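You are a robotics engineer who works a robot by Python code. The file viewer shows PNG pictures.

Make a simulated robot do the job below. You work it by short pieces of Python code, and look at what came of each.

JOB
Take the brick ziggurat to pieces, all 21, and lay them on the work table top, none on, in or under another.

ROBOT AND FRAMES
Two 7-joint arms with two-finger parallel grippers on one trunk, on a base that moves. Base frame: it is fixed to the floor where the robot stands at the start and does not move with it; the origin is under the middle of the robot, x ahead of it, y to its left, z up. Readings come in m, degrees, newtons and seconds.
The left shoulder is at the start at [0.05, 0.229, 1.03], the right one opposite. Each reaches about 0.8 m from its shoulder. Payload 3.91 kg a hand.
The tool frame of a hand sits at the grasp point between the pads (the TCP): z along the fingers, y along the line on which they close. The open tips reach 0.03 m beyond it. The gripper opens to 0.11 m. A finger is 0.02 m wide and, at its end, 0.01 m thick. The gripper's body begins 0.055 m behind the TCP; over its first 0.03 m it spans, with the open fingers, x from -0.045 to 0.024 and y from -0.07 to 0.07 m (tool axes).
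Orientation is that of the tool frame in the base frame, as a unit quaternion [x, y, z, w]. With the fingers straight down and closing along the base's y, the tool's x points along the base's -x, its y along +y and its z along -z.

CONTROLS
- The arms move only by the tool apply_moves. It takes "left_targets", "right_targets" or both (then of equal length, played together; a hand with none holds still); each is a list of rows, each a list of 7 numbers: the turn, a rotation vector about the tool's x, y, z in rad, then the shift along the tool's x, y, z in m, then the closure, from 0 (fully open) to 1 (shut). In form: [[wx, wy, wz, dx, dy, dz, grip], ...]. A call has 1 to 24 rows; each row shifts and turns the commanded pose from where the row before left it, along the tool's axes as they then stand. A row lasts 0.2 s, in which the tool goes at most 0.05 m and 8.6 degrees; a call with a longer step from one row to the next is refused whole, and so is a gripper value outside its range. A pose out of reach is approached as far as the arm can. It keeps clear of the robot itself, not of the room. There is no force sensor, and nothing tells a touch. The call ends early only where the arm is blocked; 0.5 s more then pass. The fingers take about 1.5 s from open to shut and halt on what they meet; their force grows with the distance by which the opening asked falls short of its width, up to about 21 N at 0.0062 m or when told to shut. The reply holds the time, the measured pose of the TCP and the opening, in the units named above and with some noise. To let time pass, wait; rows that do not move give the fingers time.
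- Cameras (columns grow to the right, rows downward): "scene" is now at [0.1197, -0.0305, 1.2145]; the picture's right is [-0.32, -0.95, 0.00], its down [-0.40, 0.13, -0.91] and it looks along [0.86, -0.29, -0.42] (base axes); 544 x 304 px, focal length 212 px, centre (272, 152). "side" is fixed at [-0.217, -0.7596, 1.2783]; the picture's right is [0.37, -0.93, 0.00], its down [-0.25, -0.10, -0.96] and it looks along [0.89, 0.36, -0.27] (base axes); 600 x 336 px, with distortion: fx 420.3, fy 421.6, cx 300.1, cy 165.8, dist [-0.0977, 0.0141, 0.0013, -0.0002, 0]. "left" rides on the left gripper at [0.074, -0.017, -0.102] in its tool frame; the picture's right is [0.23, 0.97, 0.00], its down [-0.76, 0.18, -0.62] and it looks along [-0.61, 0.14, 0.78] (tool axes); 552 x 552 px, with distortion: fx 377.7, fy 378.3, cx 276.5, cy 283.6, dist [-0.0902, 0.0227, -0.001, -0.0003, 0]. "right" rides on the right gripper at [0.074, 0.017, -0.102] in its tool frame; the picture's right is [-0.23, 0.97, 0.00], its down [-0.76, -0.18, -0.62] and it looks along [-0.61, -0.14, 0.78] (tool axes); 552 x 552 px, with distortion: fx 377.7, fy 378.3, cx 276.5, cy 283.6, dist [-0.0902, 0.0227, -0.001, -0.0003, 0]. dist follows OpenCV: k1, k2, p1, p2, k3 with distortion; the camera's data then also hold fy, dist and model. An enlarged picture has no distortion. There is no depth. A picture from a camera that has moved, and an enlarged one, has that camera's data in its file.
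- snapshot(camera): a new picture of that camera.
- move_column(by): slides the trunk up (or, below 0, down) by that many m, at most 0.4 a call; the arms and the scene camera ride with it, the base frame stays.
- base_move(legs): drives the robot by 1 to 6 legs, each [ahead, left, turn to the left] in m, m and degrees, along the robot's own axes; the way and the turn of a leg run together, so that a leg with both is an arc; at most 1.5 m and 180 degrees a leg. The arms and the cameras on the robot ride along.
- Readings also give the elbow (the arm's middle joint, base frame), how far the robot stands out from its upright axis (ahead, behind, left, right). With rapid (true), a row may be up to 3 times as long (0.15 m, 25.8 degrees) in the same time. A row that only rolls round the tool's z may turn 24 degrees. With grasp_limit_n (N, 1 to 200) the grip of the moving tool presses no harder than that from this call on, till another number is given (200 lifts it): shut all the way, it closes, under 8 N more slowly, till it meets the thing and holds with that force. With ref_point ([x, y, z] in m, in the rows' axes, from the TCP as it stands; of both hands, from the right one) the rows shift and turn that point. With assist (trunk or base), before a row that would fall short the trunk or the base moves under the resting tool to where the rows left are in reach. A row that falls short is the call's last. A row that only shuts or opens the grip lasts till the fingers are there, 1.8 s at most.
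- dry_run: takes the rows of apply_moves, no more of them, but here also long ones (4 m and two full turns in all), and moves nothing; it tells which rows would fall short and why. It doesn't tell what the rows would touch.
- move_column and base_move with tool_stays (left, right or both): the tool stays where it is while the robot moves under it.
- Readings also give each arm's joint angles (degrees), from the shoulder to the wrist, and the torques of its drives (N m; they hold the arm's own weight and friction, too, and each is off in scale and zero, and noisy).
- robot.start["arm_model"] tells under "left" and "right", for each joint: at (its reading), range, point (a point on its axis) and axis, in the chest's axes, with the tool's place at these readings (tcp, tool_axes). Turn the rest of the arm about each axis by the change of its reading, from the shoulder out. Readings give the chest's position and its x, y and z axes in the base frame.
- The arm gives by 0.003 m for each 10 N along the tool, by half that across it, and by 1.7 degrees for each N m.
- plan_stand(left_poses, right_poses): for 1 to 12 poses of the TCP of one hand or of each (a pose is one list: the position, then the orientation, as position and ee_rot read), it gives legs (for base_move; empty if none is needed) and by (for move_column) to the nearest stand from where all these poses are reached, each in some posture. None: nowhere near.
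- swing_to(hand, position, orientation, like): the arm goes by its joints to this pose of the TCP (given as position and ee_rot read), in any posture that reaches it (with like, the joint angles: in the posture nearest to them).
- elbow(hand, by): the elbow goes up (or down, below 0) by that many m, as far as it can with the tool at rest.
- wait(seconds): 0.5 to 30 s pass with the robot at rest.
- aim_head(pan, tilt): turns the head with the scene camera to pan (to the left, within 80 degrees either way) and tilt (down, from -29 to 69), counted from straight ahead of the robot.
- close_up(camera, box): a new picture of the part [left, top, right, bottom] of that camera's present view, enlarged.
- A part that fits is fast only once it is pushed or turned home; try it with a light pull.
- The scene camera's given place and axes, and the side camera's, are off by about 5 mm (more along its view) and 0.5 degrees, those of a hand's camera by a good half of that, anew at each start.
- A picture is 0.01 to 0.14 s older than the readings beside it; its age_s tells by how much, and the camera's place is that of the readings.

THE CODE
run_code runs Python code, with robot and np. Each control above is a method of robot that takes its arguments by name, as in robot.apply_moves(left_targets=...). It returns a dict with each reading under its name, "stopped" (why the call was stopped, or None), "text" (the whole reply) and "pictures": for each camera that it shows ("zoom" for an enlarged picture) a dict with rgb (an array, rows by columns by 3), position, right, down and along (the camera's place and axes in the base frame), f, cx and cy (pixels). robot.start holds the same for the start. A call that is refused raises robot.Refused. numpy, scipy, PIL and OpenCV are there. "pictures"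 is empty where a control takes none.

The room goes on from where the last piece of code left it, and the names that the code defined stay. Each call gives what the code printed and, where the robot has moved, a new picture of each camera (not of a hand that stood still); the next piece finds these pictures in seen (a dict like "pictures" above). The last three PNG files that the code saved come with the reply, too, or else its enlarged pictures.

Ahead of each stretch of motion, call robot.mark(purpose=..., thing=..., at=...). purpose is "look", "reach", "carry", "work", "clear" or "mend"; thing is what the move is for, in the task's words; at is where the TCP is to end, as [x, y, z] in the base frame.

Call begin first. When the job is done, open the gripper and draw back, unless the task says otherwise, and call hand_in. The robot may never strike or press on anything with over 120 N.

Request:
begin()

```text
The code runs in /workdir/runs/start0.
t: 0.0
left_position: [0.4805, -0.0016, 1.0577]
left_ee_rot: [0.001, 1.0, 0.0, 0.0]
left_width: 0.1102
left_joint angles: [106.6, 5.0, -72.4, 65.3, -81.9, 113.8, -115.3]
left_joint torques: [13.96, 1.77, 5.45, -0.26, -0.02, -0.03, 0.06]
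left_elbow: [0.3471, 0.2401, 1.1232]
right_position: [0.3884, -0.2793, 1.0994]
right_ee_rot: [0.0, 1.0, -0.001, 0.0]
right_width: 0.1101
right_joint angles: [-16.6, 136.9, 38.5, 98.3, -43.8, 94.7, -146.7]
right_joint torques: [8.38, 5.88, 3.84, -3.99, 0.02, 0.09, -0.05]
right_elbow: [0.1291, -0.4341, 1.2534]
trunk travel left (down, up): [-0.25, 0.253]
robot x, y, heading: [0.0019, -0.0017, -0.0]
stands out: [0.526, 0.295, 0.307, 0.507]
chest position: [0.0006, 0.0, 1.0304]
chest axes: [[1.0, 0.0, 0.0], [0.0, 1.0, 0.0], [0.0, 0.0, 1.0]]
head pan, tilt: [-18.7, 24.9]
at 0 s; pictures: scene, right, left, side
```

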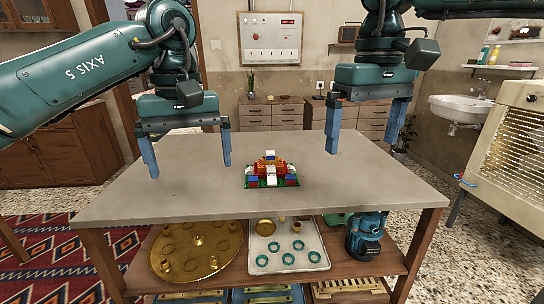

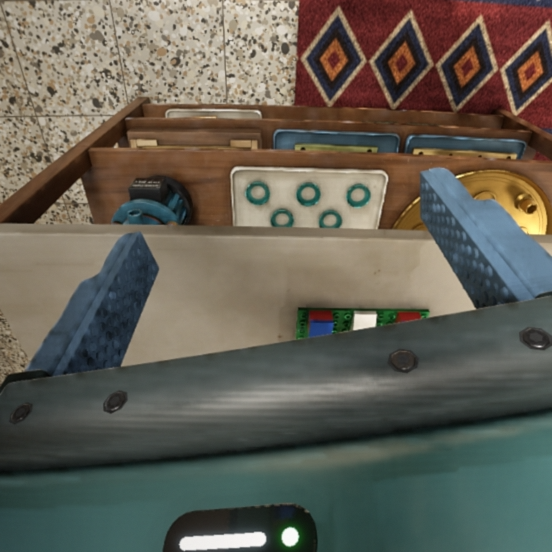

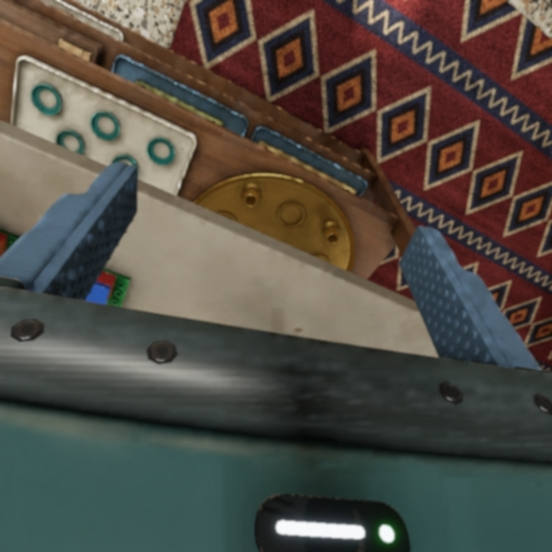

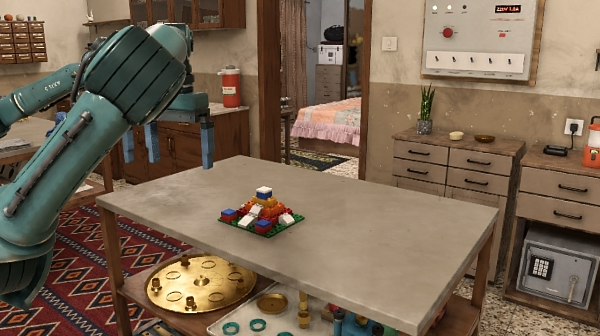

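```python
r1=robot.close_up(camera="scene", box=[232,140,312,200])
r2=robot.close_up(camera="side", box=[210,175,315,245])
from PIL import Image
for n,r in (("a",r1),("b",r2)):
    p=r["pictures"]["zoom"]; print({k:v for k,v in p.items() if k!="rgb"}, p["rgb"].shape)
    Image.fromarray(p["rgb"]).save(n+".png")
print(robot.start.keys())
print(robot.start["arm_model"])
for k,p in robot.start["pictures"].items(): print(k,{a:v for a,v in p.items() if a!="rgb"})
```

```text
{'position': array([ 0.1197, -0.0305,  1.2145]), 'right': array([-0.3198, -0.9475,  0.    ]), 'down': array([-0.3996,  0.1349, -0.9067]), 'along': array([ 0.8591, -0.29  , -0.4218]), 'f': 1073.9, 'cx': 272.0, 'cy': 60.8, 'age_s': 0.05} (304, 544, 3)
{'position': array([-0.217 , -0.7596,  1.2783]), 'right': array([ 0.3729, -0.9279,  0.    ]), 'down': array([-0.2536, -0.1019, -0.9619]), 'along': array([ 0.8925,  0.3587, -0.2733]), 'f': 1983.3, 'cx': 478.8, 'cy': -43.4, 'age_s': 0.047} (332, 600, 3)
dict_keys(['stopped', 'text', 't', 'left_position', 'left_ee_rot', 'left_width', 'left_joint angles', 'left_joint torques', 'left_elbow', 'right_position', 'right_ee_rot', 'right_width', 'right_joint angles', 'right_joint torques', 'right_elbow', 'trunk travel left (down, up)', 'robot x, y, heading', 'stands out', 'chest position', 'chest axes', 'head pan, tilt', 'pictures', 'arm_model'])
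{'left': {'at': [106.64, 4.98, -72.39, 65.34, -81.93, 113.83, -115.33], 'range': [[-66.0, 170.0], [-23.0, 147.0], [-147.0, 147.0], [2.0, 144.0], [-164.0, 164.0], [-115.0, 115.0], [-172.0, 172.0]], 'point': [[0.05, 0.1646, 0.0], [0.05, 0.229, 0.0], [0.1388, 0.2371, 0.0265], [0.3457, 0.2369, 0.0947], [0.4007, 0.167, 0.1361], [0.4806, -0.0016, 0.2185], [0.4806, -0.0016, 0.1635]], 'axis': [[0.0, -1.0, 0.0], [-0.2864, 0.0, 0.9581], [-0.9545, -0.0868, -0.2853], [0.2981, -0.3014, -0.9057], [-0.3915, 0.8268, -0.404], [0.9038, 0.428, 0.0], [0.0, 0.0, 1.0]], 'slides': [False, False, False, False, False, False, False], 'tcp': [0.4806, -0.0016, 0.0285], 'tool_axes': [[-1.0, -0.0001, 0.0], [-0.0001, 1.0, 0.0], [0.0, 0.0, -1.0]]}, 'right': {'at': [-16.58, 136.9, 38.49, 98.28, -43.79, 94.67, -146.66], 'range': [[-66.0, 170.0], [-23.0, 147.0], [-147.0, 147.0], [2.0, 144.0], [-164.0, 164.0], [-115.0, 115.0], [-172.0, 172.0]], 'point': [[0.05, -0.1646, 0.0], [0.05, -0.229, 0.0], [0.0694, -0.2925, 0.0651], [0.132, -0.4317, 0.2206], [0.2186, -0.3913, 0.2428], [0.3884, -0.2795, 0.2594], [0.3884, -0.2795, 0.2044]], 'axis': [[0.0, -1.0, 0.0], [-0.9584, 0.0, 0.2854], [0.2084, -0.6833, 0.6998], [-0.4438, 0.5715, 0.6902], [0.8325, 0.548, 0.0815], [-0.5499, 0.8352, 0.0006], [-0.0003, 0.0006, -1.0]], 'slides': [False, False, False, False, False, False, False], 'tcp': [0.3884, -0.2794, 0.0694], 'tool_axes': [[-1.0, -0.0003, 0.0003], [-0.0003, 1.0, 0.0006], [-0.0003, 0.0006, -1.0]]}}
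scene {'position': array([ 0.1197, -0.0305,  1.2145]), 'right': array([-0.3198, -0.9475,  0.    ]), 'down': array([-0.3996,  0.1349, -0.9067]), 'along': array([ 0.8591, -0.29  , -0.4218]), 'f': 212.0, 'cx': 272.0, 'cy': 152.0, 'age_s': 0.05}
right {'position': array([ 0.3146, -0.2609,  1.203 ]), 'right': array([0.2263, 0.974 , 0.0013]), 'down': array([ 0.762 , -0.1779,  0.6227]), 'along': array([ 0.6067, -0.1399, -0.7825]), 'f': 377.7, 'cx': 276.5, 'cy': 283.6, 'fy': 378.3, 'dist': array([-0.0902,  0.0227, -0.001 , -0.0003,  0.    ]), 'model': 'radial', 'age_s': 0.035}
left {'position': array([ 0.4079, -0.0177,  1.1621]), 'right': array([-2.268e-01,  9.739e-01, -3.000e-04]), 'down': array([0.7621, 0.1778, 0.6226]), 'along': array([ 0.6065,  0.141 , -0.7825]), 'f': 377.7, 'cx': 276.5, 'cy': 283.6, 'fy': 378.3, 'dist': array([-0.0902,  0.0227, -0.001 , -0.0003,  0.    ]), 'model': 'radial', 'age_s': 0.035}
side {'position': array([-0.217 , -0.7596,  1.2783]), 'right': array([ 0.3729, -0.9279,  0.    ]), 'down': array([-0.2536, -0.1019, -0.9619]), 'along': array([ 0.8925,  0.3587, -0.2733]), 'f': 420.3, 'cx': 300.1, 'cy': 165.8, 'fy': 421.6, 'dist': array([-0.0977,  0.0141,  0.0013, -0.0002,  0.    ]), 'model': 'radial', 'age_s': 0.047}
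at 0 s; pictures: a.png, b.png
```

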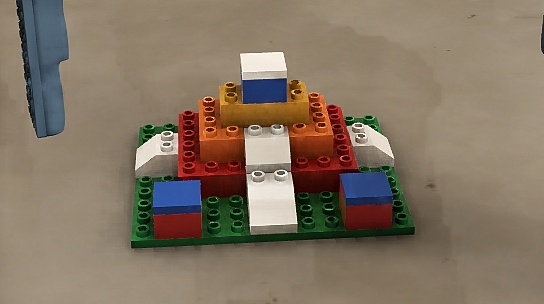

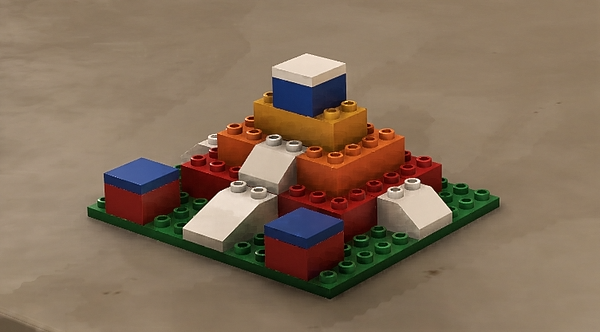

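```python
import cv2
Z={}
def zoom(cam,box,name,scale=2):
    r=robot.close_up(camera=cam, box=box); p=r["pictures"]["zoom"]; Z[name]=p
    im=cv2.resize(p["rgb"],None,fx=scale,fy=scale,interpolation=cv2.INTER_CUBIC)
    Image.fromarray(im).save(name+".png")
    print(name,{k:v for k,v in p.items() if k!="rgb"}, p["rgb"].shape)
    return p
zoom("scene",[242,146,304,192],"s0")
zoom("side",[216,183,308,240],"d0")
zoom("right",[280,280,450,360],"r0",1)
```

```text
s0 {'position': array([ 0.1197, -0.0305,  1.2145]), 'right': array([-0.3198, -0.9475,  0.    ]), 'down': array([-0.3996,  0.1349, -0.9067]), 'along': array([ 0.8591, -0.29  , -0.4218]), 'f': 1400.7, 'cx': 265.4, 'cy': 39.7, 'age_s': 0.05} (304, 544, 3)
d0 {'position': array([-0.217 , -0.7596,  1.2783]), 'right': array([ 0.3729, -0.9279,  0.    ]), 'down': array([-0.2536, -0.1019, -0.9619]), 'along': array([ 0.8925,  0.3587, -0.2733]), 'f': 2435.6, 'cx': 522.1, 'cy': -99.4, 'age_s': 0.047} (332, 600, 3)
r0 {'position': array([ 0.3146, -0.2609,  1.203 ]), 'right': array([0.2263, 0.974 , 0.0013]), 'down': array([ 0.762 , -0.1779,  0.6227]), 'along': array([ 0.6067, -0.1399, -0.7825]), 'f': 1197.4, 'cx': -11.2, 'cy': 157.6, 'age_s': 0.035} (552, 552, 3)
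at 0 s; pictures: s0.png, d0.png, r0.png
```

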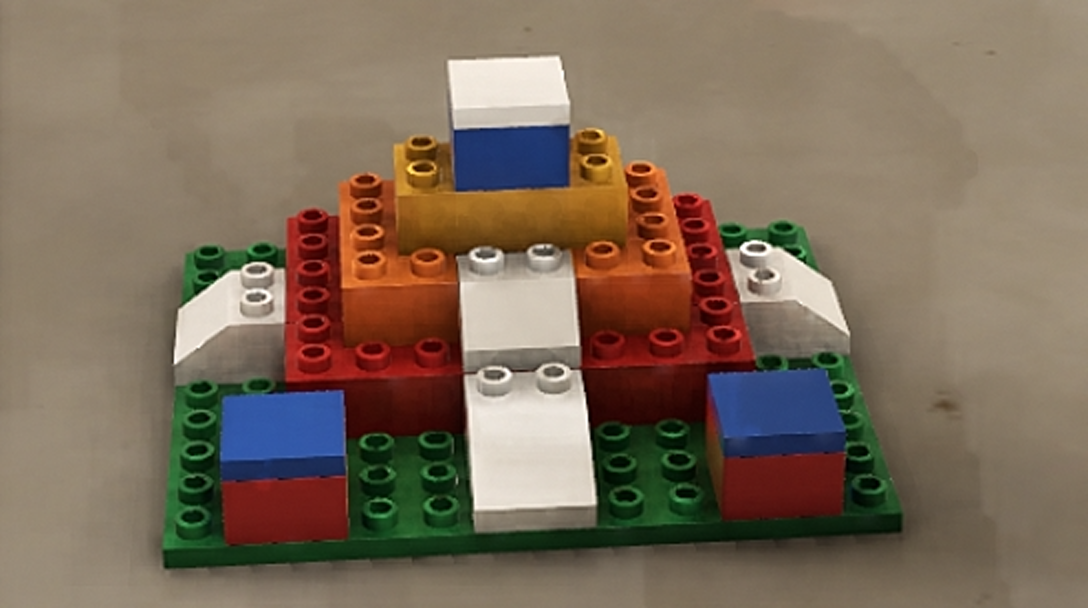

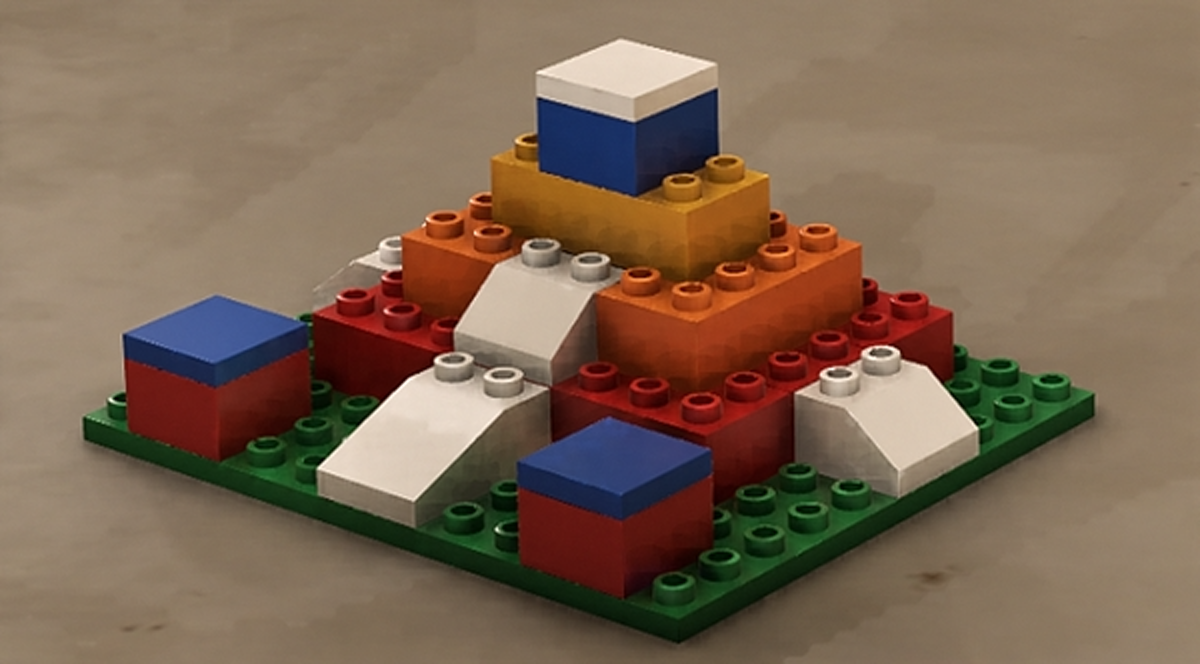

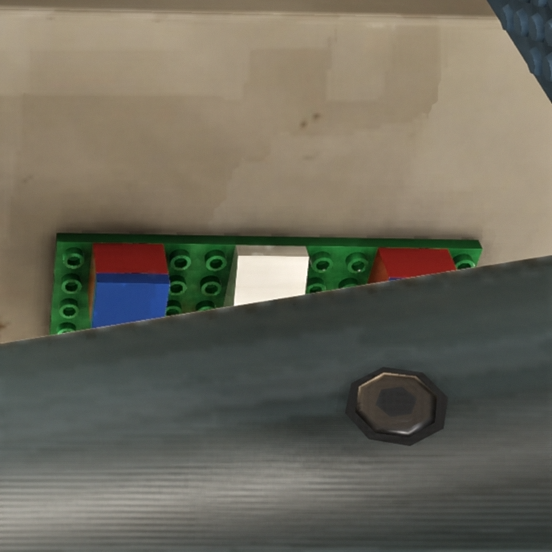

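```python
def ray(p,u,v,scale=1):
    u=(u+0.5)/scale-0.5; v=(v+0.5)/scale-0.5
    if 'dist' in p and p.get('dist') is not None:
        K=np.array([[p['f'],0,p['cx']],[0,p.get('fy',p['f']),p['cy']],[0,0,1]])
        x,y=cv2.undistortPoints(np.array([[[u,v]]],float),K,np.array(p['dist'],float))[0,0]
    else:
        x=(u-p['cx'])/p['f']; y=(v-p['cy'])/p['f']
    d=x*np.array(p['right'])+y*np.array(p['down'])+np.array(p['along'])
    return np.array(p['position'],float), d/np.linalg.norm(d)
def tri(rs):
    A=np.zeros((3,3));b=np.zeros(3)
    for o,d in rs:
        M=np.eye(3)-np.outer(d,d);A+=M;b+=M@o
    X=np.linalg.solve(A,b)
    return X,[np.linalg.norm(np.cross(X-o,d)) for o,d in rs]
pts={'FLt':((163,549),(83,416)),'FRt':((902,513),(680,622)),'BRt':((803,226),(1095,392)),
'FLb':((164,568),(84,439)),'FRb':((901,531),(680,642)),
'tFL':((451,107),(536,71)),'tFR':((570,104),(635,96)),'tBR':((561,56),(718,62)),'tBL':((447,60),(621,39)),
'lpFL':((220,460),(123,337)),'lpFR':((345,455),(216,362)),'rpFL':((722,437),(517,463)),'rpFR':((845,432),(622,492)),'rpBR':((828,369),(712,446))}
P={}
for k,(a,b) in pts.items():
    X,e=tri([ray(Z['s0'],*a,2),ray(Z['d0'],*b,2)]);P[k]=X;print(k,X.round(4),np.round(e,4))
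print(np.linalg.norm(P['FLt']-P['FRt']),np.linalg.norm(P['BRt']-P['FRt']))
```

```text
FLt [ 0.7139 -0.1325  0.8088] [0.0024 0.0024]
FRt [ 0.6676 -0.3167  0.8083] [0.0013 0.0013]
BRt [ 0.8201 -0.3556  0.8094] [0.0017 0.0017]
FLb [ 0.7139 -0.1324  0.8029] [0.0023 0.0023]
FRb [ 0.6673 -0.3165  0.8033] [0.0016 0.0016]
tFL [ 0.7732 -0.2282  0.8911] [0.002 0.002]
tFR [ 0.7646 -0.2592  0.8914] [0.0021 0.0021]
tBR [ 0.7943 -0.2669  0.8916] [0.002 0.002]
tBL [ 0.803  -0.2362  0.891 ] [0.0019 0.0019]
lpFL [ 0.7106 -0.1476  0.8336] [0.0018 0.0018]
lpFR [ 0.7028 -0.1779  0.8342] [0.0024 0.0024]
rpFL [ 0.6796 -0.2706  0.8338] [0.0015 0.0015]
rpFR [ 0.6714 -0.3009  0.8346] [0.002 0.002]
rpBR [ 0.7003 -0.3091  0.8353] [0.0021 0.0021]
0.18992463085224248 0.15740531698752022
at 0 s; pictures: none, as the robot has not moved
```

```python
zoom("scene",[50,110,470,304],"s1")
zoom("side",[80,140,520,336],"d1")
zoom("scene",[110,70,260,190],"s2")
```

```text
s1 {'position': array([ 0.1197, -0.0305,  1.2145]), 'right': array([-0.3198, -0.9475,  0.    ]), 'down': array([-0.3996,  0.1349, -0.9067]), 'along': array([ 0.8591, -0.29  , -0.4218]), 'f': 274.5, 'cx': 287.5, 'cy': 107.1, 'age_s': 0.05} (304, 544, 3)
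d1 {'position': array([-0.217 , -0.7596,  1.2783]), 'right': array([ 0.3729, -0.9279,  0.    ]), 'down': array([-0.2536, -0.1019, -0.9619]), 'along': array([ 0.8925,  0.3587, -0.2733]), 'f': 548.9, 'cx': 300.0, 'cy': 92.1, 'age_s': 0.047} (332, 600, 3)
s2 {'position': array([ 0.1197, -0.0305,  1.2145]), 'right': array([-0.3198, -0.9475,  0.    ]), 'down': array([-0.3996,  0.1349, -0.9067]), 'along': array([ 0.8591, -0.29  , -0.4218]), 'f': 537.0, 'cx': 492.4, 'cy': 207.7, 'age_s': 0.05} (304, 544, 3)
at 0 s; pictures: s1.png, d1.png, s2.png
```

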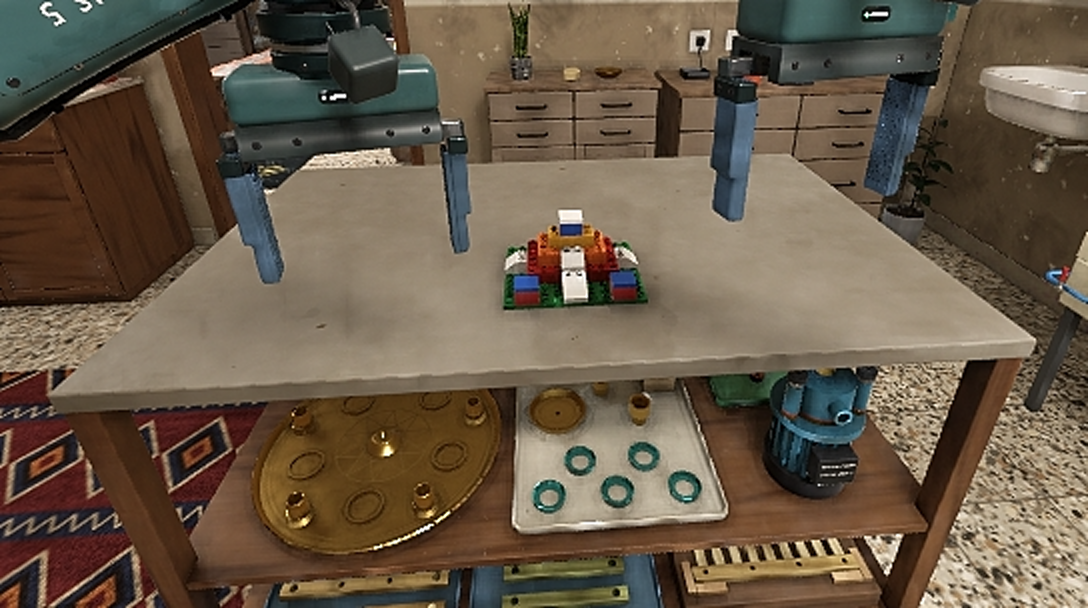

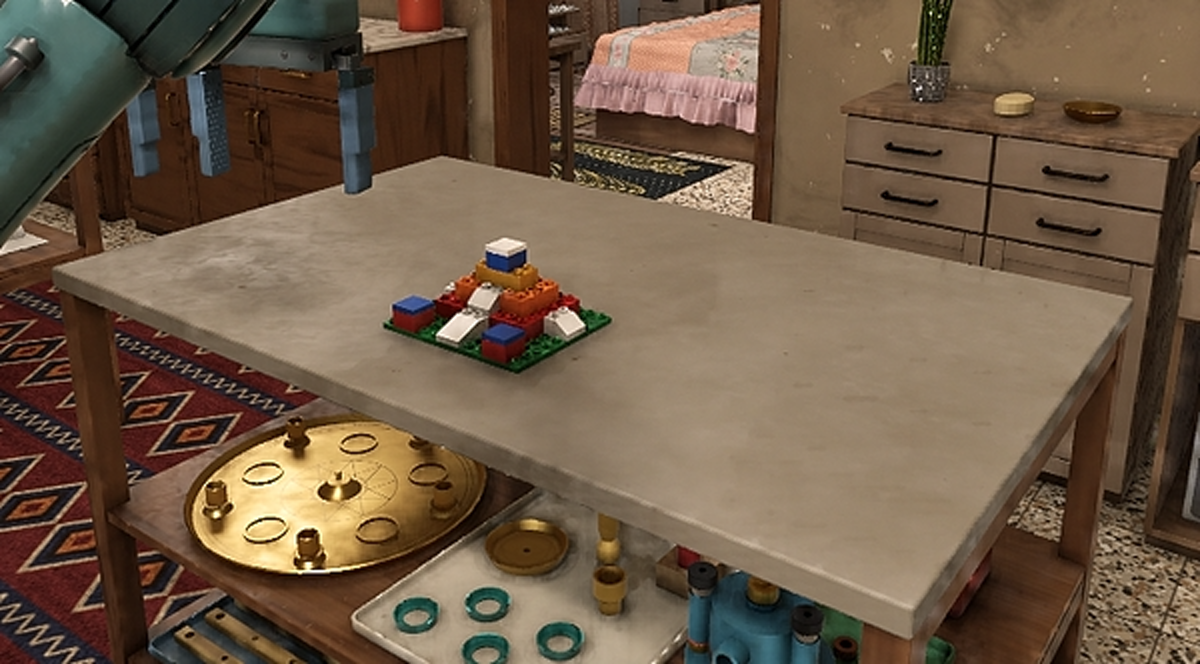

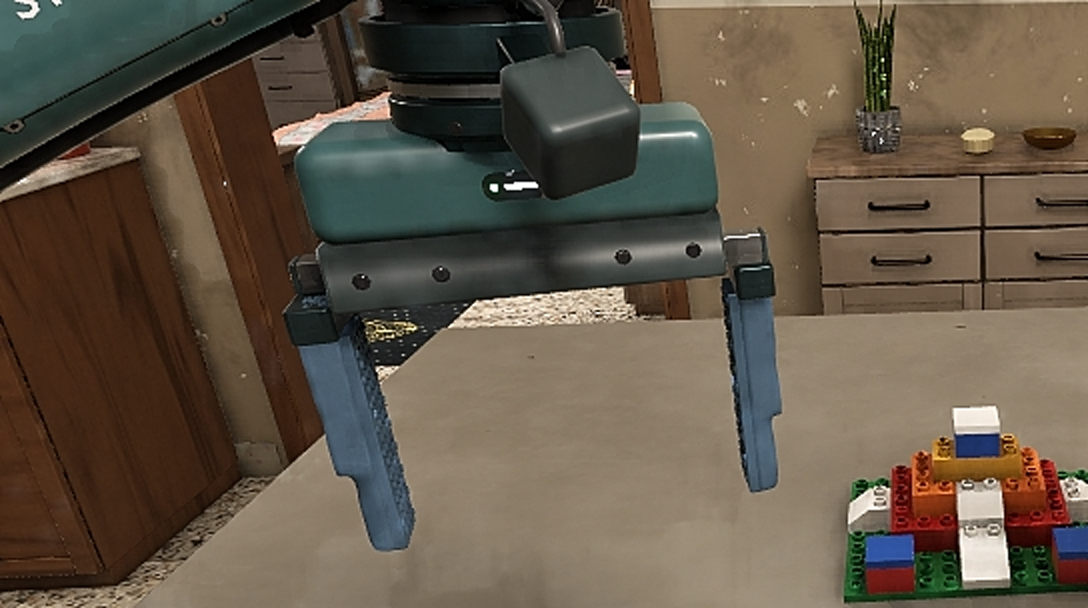

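```python
from scipy.spatial.transform import Rotation as Rot, Slerp
from scipy.optimize import least_squares
def onz(r,z):
    o,d=r; return o+d*(z-o[2])/d[2]
for k,(a,b) in {'FL':((49,396),(52,268)),'FR':((1035,340),(912,610)),'BR':((788,154),(1132,297)),'BL':((302,169),(440,156))}.items():
    ra,rb=ray(Z['s1'],*a,2),ray(Z['d1'],*b,2)
    print(k,tri([ra,rb]),onz(ra,.803).round(3),onz(rb,.803).round(3))
PI=0.016;BH=0.0192;TH=0.0064
mod={'FLt':(0,0,0),'FRt':(12*PI,0,0),'BRt':(12*PI,10*PI,0),'tFL':(5*PI,5*PI,4*BH+TH),'tFR':(7*PI,5*PI,4*BH+TH),'tBR':(7*PI,7*PI,4*BH+TH),'tBL':(5*PI,7*PI,4*BH+TH),
'lpFL':(PI,0,BH+TH),'lpFR':(3*PI,0,BH+TH),'rpFL':(9*PI,0,BH+TH),'rpFR':(11*PI,0,BH+TH),'rpBR':(11*PI,2*PI,BH+TH)}
def f(x):
    R=Rot.from_euler('z',x[3]).as_matrix()
    return np.concatenate([x[:3]+x[4]*R@np.array(m)-P[k] for k,m in mod.items()])
s=least_squares(f,[0.71,-0.13,0.808,np.radians(-104),1]);print(s.x,np.degrees(s.x[3]),np.abs(s.fun).max())
```

```text
FL (array([0.7130744 , 0.3474426 , 0.80525461]), [np.float64(0.0040279131329342115), np.float64(0.004027913132934095)]) [0.71  0.348 0.803] [0.726 0.358 0.803]
FR (array([ 0.4464853 , -0.71850901,  0.80285669]), [np.float64(0.0005985590214731195), np.float64(0.0005985590214733684)]) [ 0.447 -0.719  0.803] [ 0.445 -0.718  0.803]
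BR (array([ 1.11506959, -0.88801701,  0.80467788]), [np.float64(0.0007225921023424627), np.float64(0.0007225921023426143)]) [ 1.117 -0.89   0.803] [ 1.122 -0.889  0.803]
BL (array([1.36187497, 0.17066804, 0.80995483]), [np.float64(0.004297057031700103), np.float64(0.004297057031699785)]) [1.369 0.172 0.803] [1.401 0.192 0.803]
[ 0.7146227  -0.13204381  0.80886888 -1.82201838  0.99117328] -104.39396308847127 0.0016870731972118413
at 0 s; pictures: none, as the robot has not moved
```

```python
robot.mark(purpose="look",thing="brick ziggurat",at=[0.388,-0.279,1.099])
r=robot.aim_head(pan=-12,tilt=52)
print(r['text'])
s=robot.snapshot(camera="scene")['pictures']['scene']
Image.fromarray(cv2.resize(s['rgb'],None,fx=2,fy=2,interpolation=cv2.INTER_CUBIC)).save('s.png')
print({k:v for k,v in s.items() if k!='rgb'})
```

```text
t: 1.3
left_position: [0.4805, -0.0016, 1.0577]
left_ee_rot: [0.001, 1.0, 0.0, 0.0]
left_width: 0.1102
left_joint angles: [106.6, 5.0, -72.4, 65.3, -81.9, 113.8, -115.3]
left_joint torques: [13.18, 1.32, 5.88, -0.3, -0.07, 0.04, 0.07]
left_elbow: [0.3471, 0.2401, 1.1232]
right_position: [0.3884, -0.2793, 1.0994]
right_ee_rot: [0.0, 1.0, -0.001, 0.0]
right_width: 0.1101
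right_joint angles: [-16.6, 136.9, 38.5, 98.3, -43.8, 94.7, -146.7]
right_joint torques: [8.19, 6.05, 3.87, -3.83, 0.01, 0.07, -0.13]
right_elbow: [0.1291, -0.4341, 1.2534]
trunk travel left (down, up): [-0.25, 0.253]
robot x, y, heading: [0.0019, -0.0017, -0.0]
stands out: [0.526, 0.295, 0.307, 0.507]
chest position: [0.0006, 0.0, 1.0304]
chest axes: [[1.0, 0.0, 0.0], [0.0, 1.0, 0.0], [0.0, 0.0, 1.0]]
head pan, tilt: [-12.1, 52.0]
{'position': array([ 0.1049, -0.0161,  1.173 ]), 'right': array([-0.209 , -0.9779,  0.    ]), 'down': array([-0.7703,  0.1647, -0.6161]), 'along': array([ 0.6025, -0.1288, -0.7877]), 'f': 212.0, 'cx': 272.0, 'cy': 152.0, 'age_s': 0.031}
at 1 s; pictures: scene, side, s.png
```

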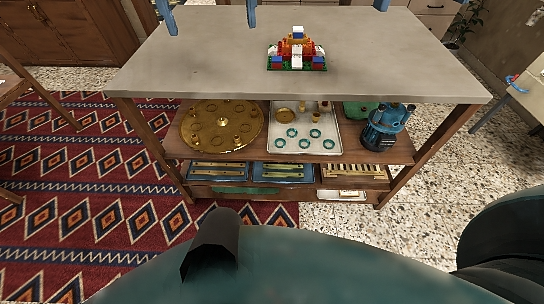

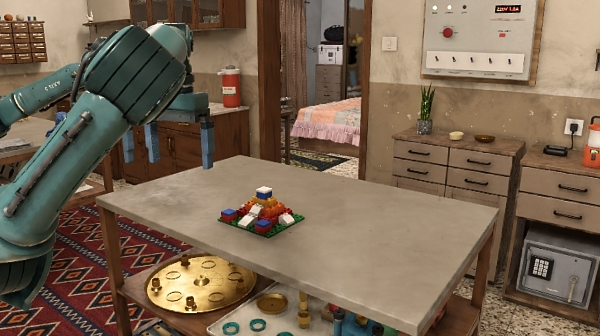

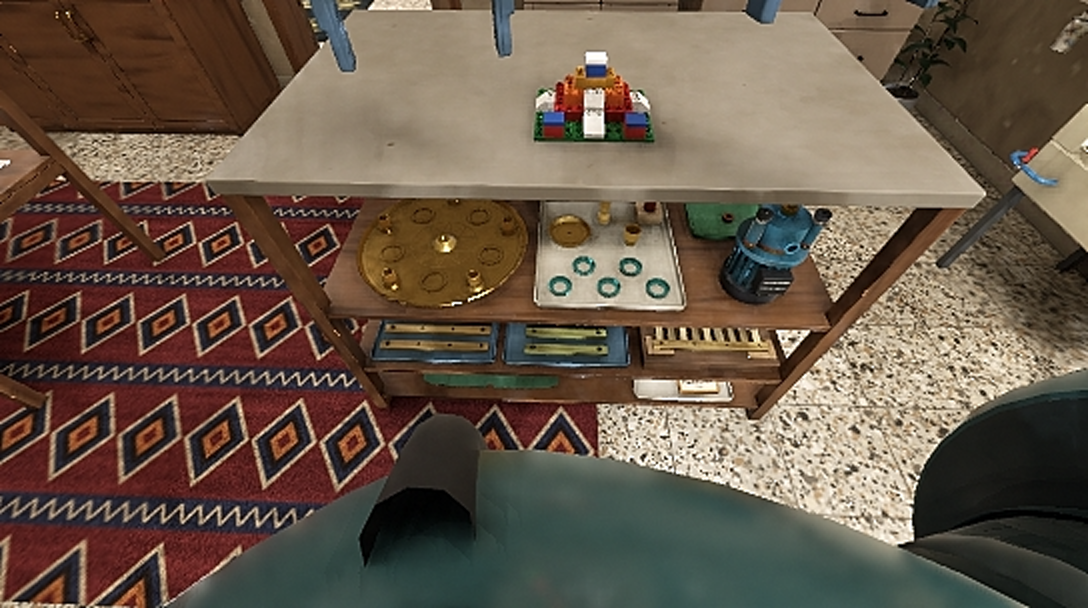

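```python
AM=robot.start['arm_model']
def fk(hand,q,full=False):
    m=AM[hand];R=np.eye(3);t=np.zeros(3);pts=[];axs=[]
    for i in range(7):
        a=np.array(m['axis'][i]);a=a/np.linalg.norm(a);p=np.array(m['point'][i])
        pts.append(R@p+t);axs.append(R@a)
        Ri=Rot.from_rotvec(a*np.radians(q[i]-m['at'][i])).as_matrix()
        t=R@(p-Ri@p)+t;R=R@Ri
    P_=R@np.array(m['tcp'])+t;Rt=R@np.array(m['tool_axes']).T
    return (P_,Rt,pts,axs) if full else (P_,Rt)
def ik(hand,p,R,q0,wreg=1e-4):
    lo,hi=np.array(AM[hand]['range']).T
    def f(q):
        P_,Rt=fk(hand,q)
        return np.r_[(P_-p)*10,Rot.from_matrix(Rt@R.T).as_rotvec(),wreg*(q-q0)]
    s=least_squares(f,np.clip(q0,lo+1.01,hi-1.01),bounds=(lo+1,hi-1))
    return s.x,np.linalg.norm(s.fun[:3])/10,np.degrees(np.linalg.norm(s.fun[3:6]))
YAW=np.radians(-104.2)
O=np.array([0.7146,-0.1320,0.8088])
RM=Rot.from_euler('z',YAW).as_matrix()   # model: x=u (right), y=v (back), z=up
def W(m): return O+RM@np.array(m,float)
def toolR(zdir,xdir):
    z=np.array(zdir,float);z/=np.linalg.norm(z);x=np.array(xdir,float);x=x-z*(x@z);x/=np.linalg.norm(x)
    return np.column_stack([x,np.cross(z,x),z])
def quat(R): return Rot.from_matrix(R).as_quat()
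Rd=RM@toolR([0,0,-1],[0,-1,0])
def pose(m,R): return list(W(m))+list(quat(R))
for v in (0.05,0.1,0.14,0.2,0.25,0.3,0.4):
    r=robot.plan_stand(right_poses=[pose([0.096,v,0.04],Rd)],left_poses=[pose([0.0,v,0.04],Rd)])
    print(v,r['text'] if r else r)
```

```text
0.05 legs: [[0.3, -0.075, 0.0], [0.0, 0.0, -15.0]]
by: 0.1
0.1 legs: [[0.3, -0.075, 0.0], [0.0, 0.0, -15.0]]
by: 0.1
0.14 legs: [[0.3, -0.075, 0.0], [0.0, 0.0, -15.0]]
by: 0.0
0.2 legs: None
by: None
0.25 legs: None
by: None
0.3 legs: None
by: None
0.4 legs: None
by: None
at 1 s; pictures: scene, side
```

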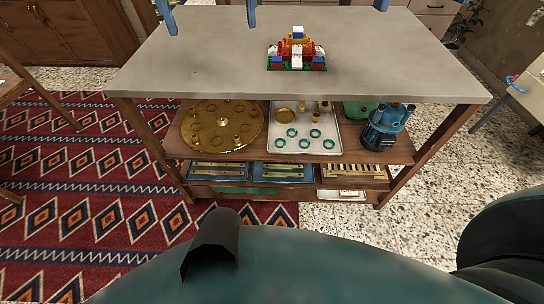

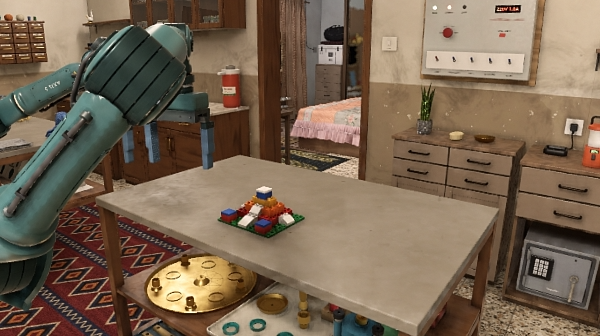

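```python
import time
r=robot.plan_stand(right_poses=[[-1.0,-0.2,0.9,0,1,0,0]]);print(r['text'])
r=robot.plan_stand(right_poses=[pose([0.096,0.25,0.04],Rd)]);print(r['text'])
r=robot.plan_stand(right_poses=[pose([0.096,0.2,0.04],Rd)]);print(r['text'])
r=robot.plan_stand(right_poses=[pose([0.096,0.17,0.04],Rd)]);print(r['text'])
n=RM[:,1]
for nm,(u,v),z in (('legL',(382,408),0),('legR',(757,418),0),('topL',(205,183),.803),('topR',(985,196),.803)):
    X=onz(ray(s,u,v,2),z);print(nm,X.round(3),(X@n).round(3))
# reach from the planned stand
def chest_of(m,R,dist=0.33,lat=0.0,zc=1.08):
    # model->chest; plate front edge is 0.117 behind table edge
    A=np.array([[0,1,0],[-1,0,0],[0,0,1.]])
    return A@np.array(m)+np.array([dist+0.117,0.096+lat,0.8088-zc]),A@R
qR=np.array(AM['right']['at']);qL=np.array(AM['left']['at'])
for zc in (1.03,1.13):
  for nm,xd in (('cam front',[0,-1,0]),('cam right',[1,0,0]),('cam left',[-1,0,0])):
    for m in ([0.096,0.096,0.11],[0.096,0.13,0.04],[0.03,0.11,0.04],[0.16,0.016,0.04],[0.35,0.1,0.03],[0.3,-0.06,0.03]):
        p,R=chest_of(m,toolR([0,0,-1],xd),zc=zc)
        q,e,a=ik('right',p,R,qR);print(zc,nm,m,q.round(0),round(e,4),round(a,1))
```

```text
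legs: [[-0.6, 0.0, 0.0]]
by: 0.0
legs: [[0.3, 0.0, 0.0], [0.0, 0.0, 30.0]]
by: 0.0
legs: [[0.3, 0.0, 0.0], [0.0, 0.0, 15.0]]
by: 0.0
legs: [[0.3, 0.0, 0.0], [0.0, 0.0, 15.0]]
by: 0.0
legL [0.723 0.342 0.   ] 0.617
legR [ 0.464 -0.724  0.   ] 0.627
topL [0.705 0.351 0.803] 0.597
topR [ 0.447 -0.713  0.803] 0.608
1.03 cam front [0.096, 0.096, 0.11] [ -65.  146.   67.  101.  -75.   41. -117.] 0.0505 37.0
1.03 cam front [0.096, 0.13, 0.04] [ -65.  146.   55.  102.  -78.   27. -118.] 0.081 40.9
1.03 cam front [0.03, 0.11, 0.04] [ -65.  146.   57.  107.  -82.   21. -110.] 0.1148 46.5
1.03 cam front [0.16, 0.016, 0.04] [ -65.  146.   60.  109.  -76.   52. -113.] 0.0213 18.4
1.03 cam front [0.35, 0.1, 0.03] [ -65.  146.   47.   79.  -63.   68. -148.] 0.0005 0.5
1.03 cam front [0.3, -0.06, 0.03] [ -44.  144.   33.  120.  -66.   53. -122.] 0.0 0.0
1.03 cam right [0.096, 0.096, 0.11] [ -65.  146.   66.  109. -102.   38. -171.] 0.0452 45.0
1.03 cam right [0.096, 0.13, 0.04] [ -65.  146.   54.  107. -110.   23. -171.] 0.0766 47.1
1.03 cam right [0.03, 0.11, 0.04] [ -65.  146.   56.  111. -108.   19. -171.] 0.1124 50.0
1.03 cam right [0.16, 0.016, 0.04] [ -65.  146.   60.  118.  -99.   51. -171.] 0.0188 27.7
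1.03 cam right [0.35, 0.1, 0.03] [ -48.  146.   23.  110. -115.   29. -171.] 0.0133 36.5
1.03 cam right [0.3, -0.06, 0.03] [ -41.  146.   30.  134.  -99.   46. -171.] 0.0092 20.5
1.03 cam left [0.096, 0.096, 0.11] [-65. 146.  67. 101. -75.  41. -27.] 0.0505 37.0
1.03 cam left [0.096, 0.13, 0.04] [-65. 146.  55. 102. -78.  27. -28.] 0.081 40.9
1.03 cam left [0.03, 0.11, 0.04] [-65. 146.  57. 107. -82.  21. -20.] 0.1148 46.5
1.03 cam left [0.16, 0.016, 0.04] [-65. 146.  60. 109. -76.  52. -23.] 0.0213 18.4
1.03 cam left [0.35, 0.1, 0.03] [-65. 146.  47.  79. -63.  68. -58.] 0.0005 0.5
1.03 cam left [0.3, -0.06, 0.03] [-43. 146.  31. 120. -64.  51. -33.] 0.0 0.0
1.13 cam front [0.096, 0.096, 0.11] [ -65.  146.   53.  106.  -81.   25. -114.] 0.0794 38.3
1.13 cam front [0.096, 0.13, 0.04] [ -65.  146.   44.  106.  -86.   16. -112.] 0.1282 40.1
1.13 cam front [0.03, 0.11, 0.04] [ -65.  146.   47.  110.  -91.   14. -104.] 0.1626 43.9
1.13 cam front [0.16, 0.016, 0.04] [ -65.  146.   43.  113.  -86.   27. -109.] 0.0518 26.1
1.13 cam front [0.35, 0.1, 0.03] [ -65.  146.   31.   89.  -63.   37. -145.] 0.0181 12.3
1.13 cam front [0.3, -0.06, 0.03] [ -62.  146.   33.  117.  -84.   45. -112.] 0.0 0.0
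1.13 cam right [0.096, 0.096, 0.11] [ -65.  146.   51.  111. -110.   23. -171.] 0.0759 43.3
1.13 cam right [0.096, 0.13, 0.04] [ -65.  146.   43.  109. -115.   14. -171.] 0.1263 43.5
1.13 cam right [0.03, 0.11, 0.04] [ -65.  146.   46.  112. -112.   13. -171.] 0.1615 45.8
1.13 cam right [0.16, 0.016, 0.04] [ -65.  146.   41.  118. -111.   25. -171.] 0.049 30.3
1.13 cam right [0.35, 0.1, 0.03] [ -65.  146.   26.  102. -122.   26. -171.] 0.0113 30.9
1.13 cam right [0.3, -0.06, 0.03] [ -60.  146.   29.  126. -111.   41. -171.] 0.0053 13.5
1.13 cam left [0.096, 0.096, 0.11] [-65. 146.  53. 106. -81.  25. -24.] 0.0794 38.3
1.13 cam left [0.096, 0.13, 0.04] [-65. 146.  44. 106. -86.  16. -22.] 0.1282 40.1
1.13 cam left [0.03, 0.11, 0.04] [-65. 146.  47. 110. -91.  14. -14.] 0.1626 43.9
1.13 cam left [0.16, 0.016, 0.04] [-65. 146.  43. 113. -86.  27. -19.] 0.0518 26.1
1.13 cam left [0.35, 0.1, 0.03] [-65. 146.  31.  89. -63.  37. -55.] 0.0181 12.3
1.13 cam left [0.3, -0.06, 0.03] [-61. 146.  33. 117. -83.  45. -22.] 0.0 0.0
at 1 s; pictures: scene, side
```

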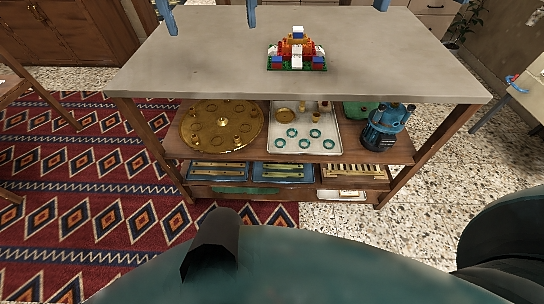

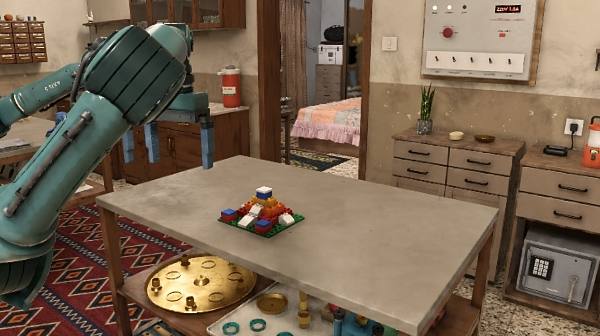

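```python
rng=np.random.default_rng(0)
def ikc(hand,p,R,q0,w=2e-4):
    # prefers joints near mid-range
    lo,hi=np.array(AM[hand]['range']).T;mid=(lo+hi)/2;half=(hi-lo)/2
    def f(q):
        P_,Rt=fk(hand,q)
        return np.r_[(P_-p)*10,Rot.from_matrix(Rt@R.T).as_rotvec(),0.02*((q-mid)/half)**3]
    s=least_squares(f,np.clip(q0,lo+1.01,hi-1.01),bounds=(lo+1,hi-1))
    return s.x,np.linalg.norm(s.fun[:3])/10,np.degrees(np.linalg.norm(s.fun[3:6]))
def allik(hand,p,R,n=14):
    lo,hi=np.array(AM[hand]['range']).T;out=[]
    for i in range(n):
        q,e,a=ikc(hand,p,R,rng.uniform(lo,hi))
        if e<0.002 and a<1 and not any(np.abs(q-o).max()<8 for o in out): out.append(q)
    return out
for hand in ('right','left'):
  for nm,xd in (('cam front',[0,-1,0]),('cam right',[1,0,0]),('cam left',[-1,0,0])):
    p,R=chest_of([0.096,0.096,0.08],toolR([0,0,-1],xd),zc=1.1)
    for q in allik(hand,p,R): print(hand,nm,q.round(0),fk(hand,q,True)[2][3].round(2))
```

```text
right cam front [ 90.   5. -95.  62.  92. -86.  56.] [ 0.36 -0.24 -0.  ]
right cam front [  93.    5.  -99.   62.  -83.   83. -124.] [ 0.36 -0.24  0.01]
right cam right [ 90.   5. -95.  62.  92. -86. -34.] [ 0.36 -0.24 -0.  ]
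right cam right [  94.    5. -102.   62.  -81.   82.  146.] [ 0.36 -0.24  0.02]
right cam left [ 90.   5. -95.  62.  93. -86. 146.] [ 0.36 -0.24  0.  ]
right cam left [  93.    5. -100.   62.  -83.   83.  -34.] [ 0.36 -0.24  0.01]
left cam front [ 90.   5. -95.  62.  92. -86.  56.] [ 0.36  0.24 -0.  ]
left cam front [  93.    5.  -99.   62.  -83.   83. -124.] [0.36 0.24 0.01]
left cam right [ 90.   5. -95.  62.  93. -86. 146.] [0.36 0.24 0.  ]
left cam right [  93.    5. -100.   62.  -83.   83.  -34.] [0.36 0.24 0.01]
left cam left [ 90.   5. -95.  62.  92. -86. -34.] [ 0.36  0.24 -0.  ]
left cam left [  94.    5. -102.   62.  -81.   82.  146.] [0.36 0.24 0.02]
at 1 s; pictures: none, as the robot has not moved
```

```python
q0=np.array([90,5,-95,62,92,-86,-34.])
Rcr=toolR([0,0,-1],[0,-1,0])
for p in ([0.48,-0.24,0.0],[0.48,-0.22,-0.02],[0.48,-0.26,0.03]):
    q,e,a=ikc('right',np.array(p),Rcr,q0);print(p,q.round(0),e,a,fk('right',q,True)[2][3].round(2))
for nm,xd in (('cam front',[0,-1,0]),('cam right',[1,0,0])):
    for m in ([0.096,0.096,0.16],[0.096,0.13,0.04],[0.016,0.096,0.04],[0.03,0.13,0.04],[0.03,0.13,0.1],[0.16,0.016,0.04],[0.35,0.15,0.03],[0.3,-0.06,0.03],[0.5,-0.06,0.03],[0.5,0.12,0.03],[0.1,-0.06,0.03]):
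        p,R=chest_of(m,toolR([0,0,-1],xd),dist=0.325,lat=-0.04,zc=1.03)
        q,e,a=ikc('right',p,R,q0+np.r_[np.zeros(6),90*(nm=='cam front')]);print(nm,m,q.round(0),round(e,4),round(a,1))
def tiltL(T,az=0):
    T=np.radians(T);Rz=Rot.from_euler('z',az,degrees=True).as_matrix()
    return Rz@toolR([np.sin(T),0,-np.cos(T)],[np.cos(T),0,np.sin(T)])
q=qL.copy()
for T,tip in ((0,[0.03,0.06,0.2]),(30,[0.06,0.08,0.15]),(50,[0.09,0.096,0.1]),(70,[0.096,0.096,0.06]),(55,[0.04,0.096,0.02]),(55,[0.01,0.05,0.0]),(55,[0.01,0.14,0.0]),(55,[0.16,0.016,0.01])):
    R=tiltL(T);p,R=chest_of(np.array(tip)-0.03*R[:,2],R,dist=0.325,lat=-0.04,zc=1.03)
    q,e,a=ikc('left',p,R,q if T else np.array([93,5,-100,62,-83,83,-34.]));print(T,tip,q.round(0),round(e,4),round(a,1),fk('left',q,True)[2][3].round(2))
```

```text
[0.48, -0.24, 0.0] [ 123.   43. -104.   87.  113. -101.  -47.] 7.296009987209475e-06 0.01614960462917517 [ 0.25 -0.43  0.13]
[0.48, -0.22, -0.02] [ 120.   42. -103.   89.  112.  -98.  -44.] 6.36320764421709e-06 0.014658137405247998 [ 0.26 -0.42  0.12]
[0.48, -0.26, 0.03] [ 127.   43. -105.   83.  115. -104.  -51.] 8.725028918632454e-06 0.018562609017364545 [ 0.24 -0.43  0.14]
cam front [0.096, 0.096, 0.16] [109.  11. -98.  64. 109. -95.  53.] 0.0 0.0
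cam front [0.096, 0.13, 0.04] [ 93.   8. -95.  57.  95. -88.  49.] 0.0 0.0
cam front [0.016, 0.096, 0.04] [ 93.  -1. -94.  56.  95. -88.  57.] 0.0 0.0
cam front [0.03, 0.13, 0.04] [ 92.  -5. -92.  44.  93. -90.  48.] 0.0 0.0
cam front [0.03, 0.13, 0.1] [ 99.  -6. -93.  41.  98. -94.  47.] 0.0 0.0
cam front [0.16, 0.016, 0.04] [ 98.  31. -99.  99.  96. -84.  67.] 0.0 0.0
cam front [0.35, 0.15, 0.03] [ 92.  37. -94.  61.  92. -88.  24.] 0.0 0.0
cam front [0.3, -0.06, 0.03] [ 95.  62. -96. 122.  91. -87.  60.] 0.0 0.0
cam front [0.5, -0.06, 0.03] [ 75.  85. -74. 107.  89. -91.  22.] 0.0 0.0
cam front [0.5, 0.12, 0.03] [ 90.  51. -91.  57.  91. -90.   6.] 0.0 0.0
cam front [0.1, -0.06, 0.03] [  99.   24. -100.  111.   96.  -81.   85.] 0.0 0.0
cam right [0.096, 0.096, 0.16] [109.  11. -98.  64. 109. -95. -37.] 0.0 0.0
cam right [0.096, 0.13, 0.04] [ 93.   8. -95.  57.  95. -88. -41.] 0.0 0.0
cam right [0.016, 0.096, 0.04] [ 93.  -1. -94.  56.  95. -88. -33.] 0.0 0.0
cam right [0.03, 0.13, 0.04] [ 92.  -5. -92.  44.  93. -90. -42.] 0.0 0.0
cam right [0.03, 0.13, 0.1] [ 99.  -6. -93.  41.  98. -94. -43.] 0.0 0.0
cam right [0.16, 0.016, 0.04] [ 98.  31. -99.  99.  96. -84. -23.] 0.0 0.0
cam right [0.35, 0.15, 0.03] [ 92.  37. -94.  61.  92. -88. -66.] 0.0 0.0
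cam right [0.3, -0.06, 0.03] [ 95.  62. -96. 122.  91. -87. -30.] 0.0 0.0
cam right [0.5, -0.06, 0.03] [ 75.  85. -74. 107.  89. -91. -68.] 0.0 0.0
cam right [0.5, 0.12, 0.03] [ 90.  51. -91.  57.  91. -90. -84.] 0.0 0.0
cam right [0.1, -0.06, 0.03] [  99.   24. -100.  111.   96.  -81.   -5.] 0.0 0.0
0 [0.03, 0.06, 0.2] [ 122.    9. -104.   66.  -58.   95.  -36.] 0.0 0.0 [0.31 0.26 0.16]
30 [0.06, 0.08, 0.15] [103.  24. -88.  77. -63.  75. -36.] 0.0 0.0 [0.33 0.33 0.07]
50 [0.09, 0.096, 0.1] [ 84.  27. -76.  79. -64.  61. -46.] 0.0 0.0 [ 0.33  0.35 -0.03]
70 [0.096, 0.096, 0.06] [ 65.  28. -65.  78. -55.  53. -65.] 0.0 0.0 [ 0.31  0.36 -0.11]
55 [0.04, 0.096, 0.02] [ 70.  34. -72.  79. -63.  59. -59.] 0.0 0.0 [ 0.3   0.38 -0.09]
55 [0.01, 0.05, 0.0] [ 63.  43. -69.  92. -65.  56. -58.] 0.0 0.0 [ 0.27  0.43 -0.1 ]
55 [0.01, 0.14, 0.0] [ 71.  30. -73.  63. -57.  64. -71.] 0.0 0.0 [ 0.32  0.37 -0.08]
55 [0.16, 0.016, 0.01] [ 67.  25. -76.  94. -83.  46. -34.] 0.0 0.0 [ 0.32  0.34 -0.11]
at 1 s; pictures: none, as the robot has not moved
```

```python
robot.mark(purpose="reach",thing="brick ziggurat",at=[0.48,-0.24,1.03])
r=robot.swing_to(hand="right",position=[0.48,-0.24,1.03],orientation=list(quat(Rcr)),like=[120,42,-103,87,112,-99,-46])
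print(r['text'])
```

```text
t: 7.1
left_position: [0.4805, -0.0017, 1.0576]
left_ee_rot: [0.001, 1.0, 0.0, 0.0]
left_width: 0.1102
left_joint angles: [106.5, 5.0, -72.3, 65.4, -82.0, 113.8, -115.3]
left_joint torques: [13.01, 1.2, 5.84, -0.01, 0.06, 0.03, 0.12]
left_elbow: [0.3471, 0.2401, 1.1232]
right_position: [0.48, -0.2394, 1.0294]
right_ee_rot: [0.708, -0.706, 0.0, -0.002]
right_width: 0.1101
right_joint angles: [123.5, 43.3, -104.3, 87.3, 113.6, -100.1, -47.1]
right_joint torques: [12.83, -1.81, 5.24, -1.66, -0.01, 0.12, -0.04]
right_elbow: [0.2514, -0.4276, 1.1604]
trunk travel left (down, up): [-0.25, 0.253]
robot x, y, heading: [0.0019, -0.0017, -0.0]
stands out: [0.55, 0.295, 0.307, 0.497]
chest position: [0.0006, 0.0, 1.0308]
chest axes: [[1.0, 0.0, 0.0], [0.0, 1.0, 0.0], [0.0, 0.0, 1.0]]
head pan, tilt: [-12.1, 52.0]
at 7 s; pictures: scene, right, side
```

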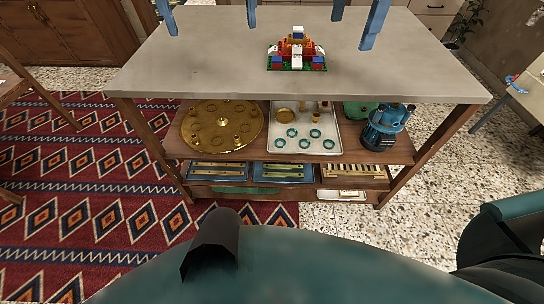

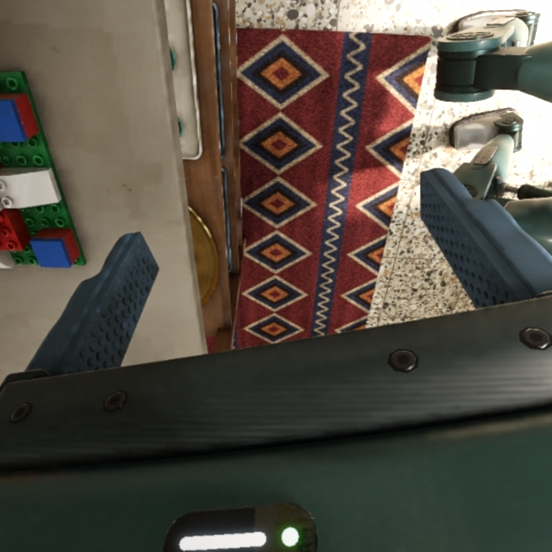

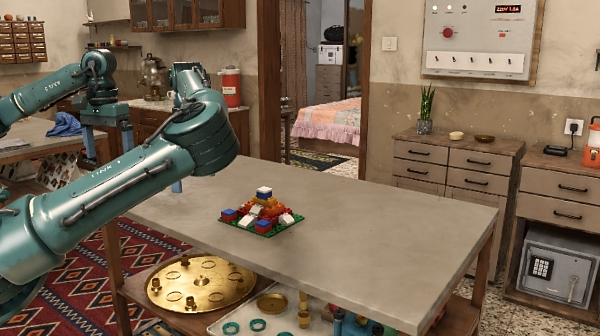

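```python
robot.mark(purpose="reach",thing="brick ziggurat",at=[0.68,-0.43,1.03])
r=robot.base_move(legs=[[0.277,-0.042,-14.2]])
print(r['text']);last=r
```

```text
t: 9.3
left_position: [0.739, -0.194, 1.0574]
left_ee_rot: [0.125, 0.992, 0.001, -0.001]
left_width: 0.1102
left_joint angles: [106.6, 5.0, -72.3, 65.4, -82.0, 113.8, -115.3]
left_joint torques: [13.54, 1.58, 5.05, -0.3, 0.0, 0.02, 0.04]
left_elbow: [0.6668, 0.0721, 1.1243]
right_position: [0.6801, -0.4258, 1.0302]
right_ee_rot: [-0.615, 0.788, -0.002, 0.0]
right_width: 0.1101
right_joint angles: [123.6, 43.0, -104.4, 87.1, 113.5, -100.4, -47.1]
right_joint torques: [12.43, -1.93, 4.99, -2.24, -0.04, 0.03, -0.04]
right_elbow: [0.4154, -0.5505, 1.1606]
trunk travel left (down, up): [-0.25, 0.253]
robot x, y, heading: [0.2732, -0.0749, -14.2]
stands out: [0.55, 0.295, 0.307, 0.495]
chest position: [0.2727, -0.0751, 1.0308]
chest axes: [[0.9691, -0.2468, -0.0003], [0.2468, 0.9691, 0.0], [0.0003, -0.0001, 1.0]]
head pan, tilt: [-12.1, 52.0]
at 9 s; pictures: scene, right, left, side
```

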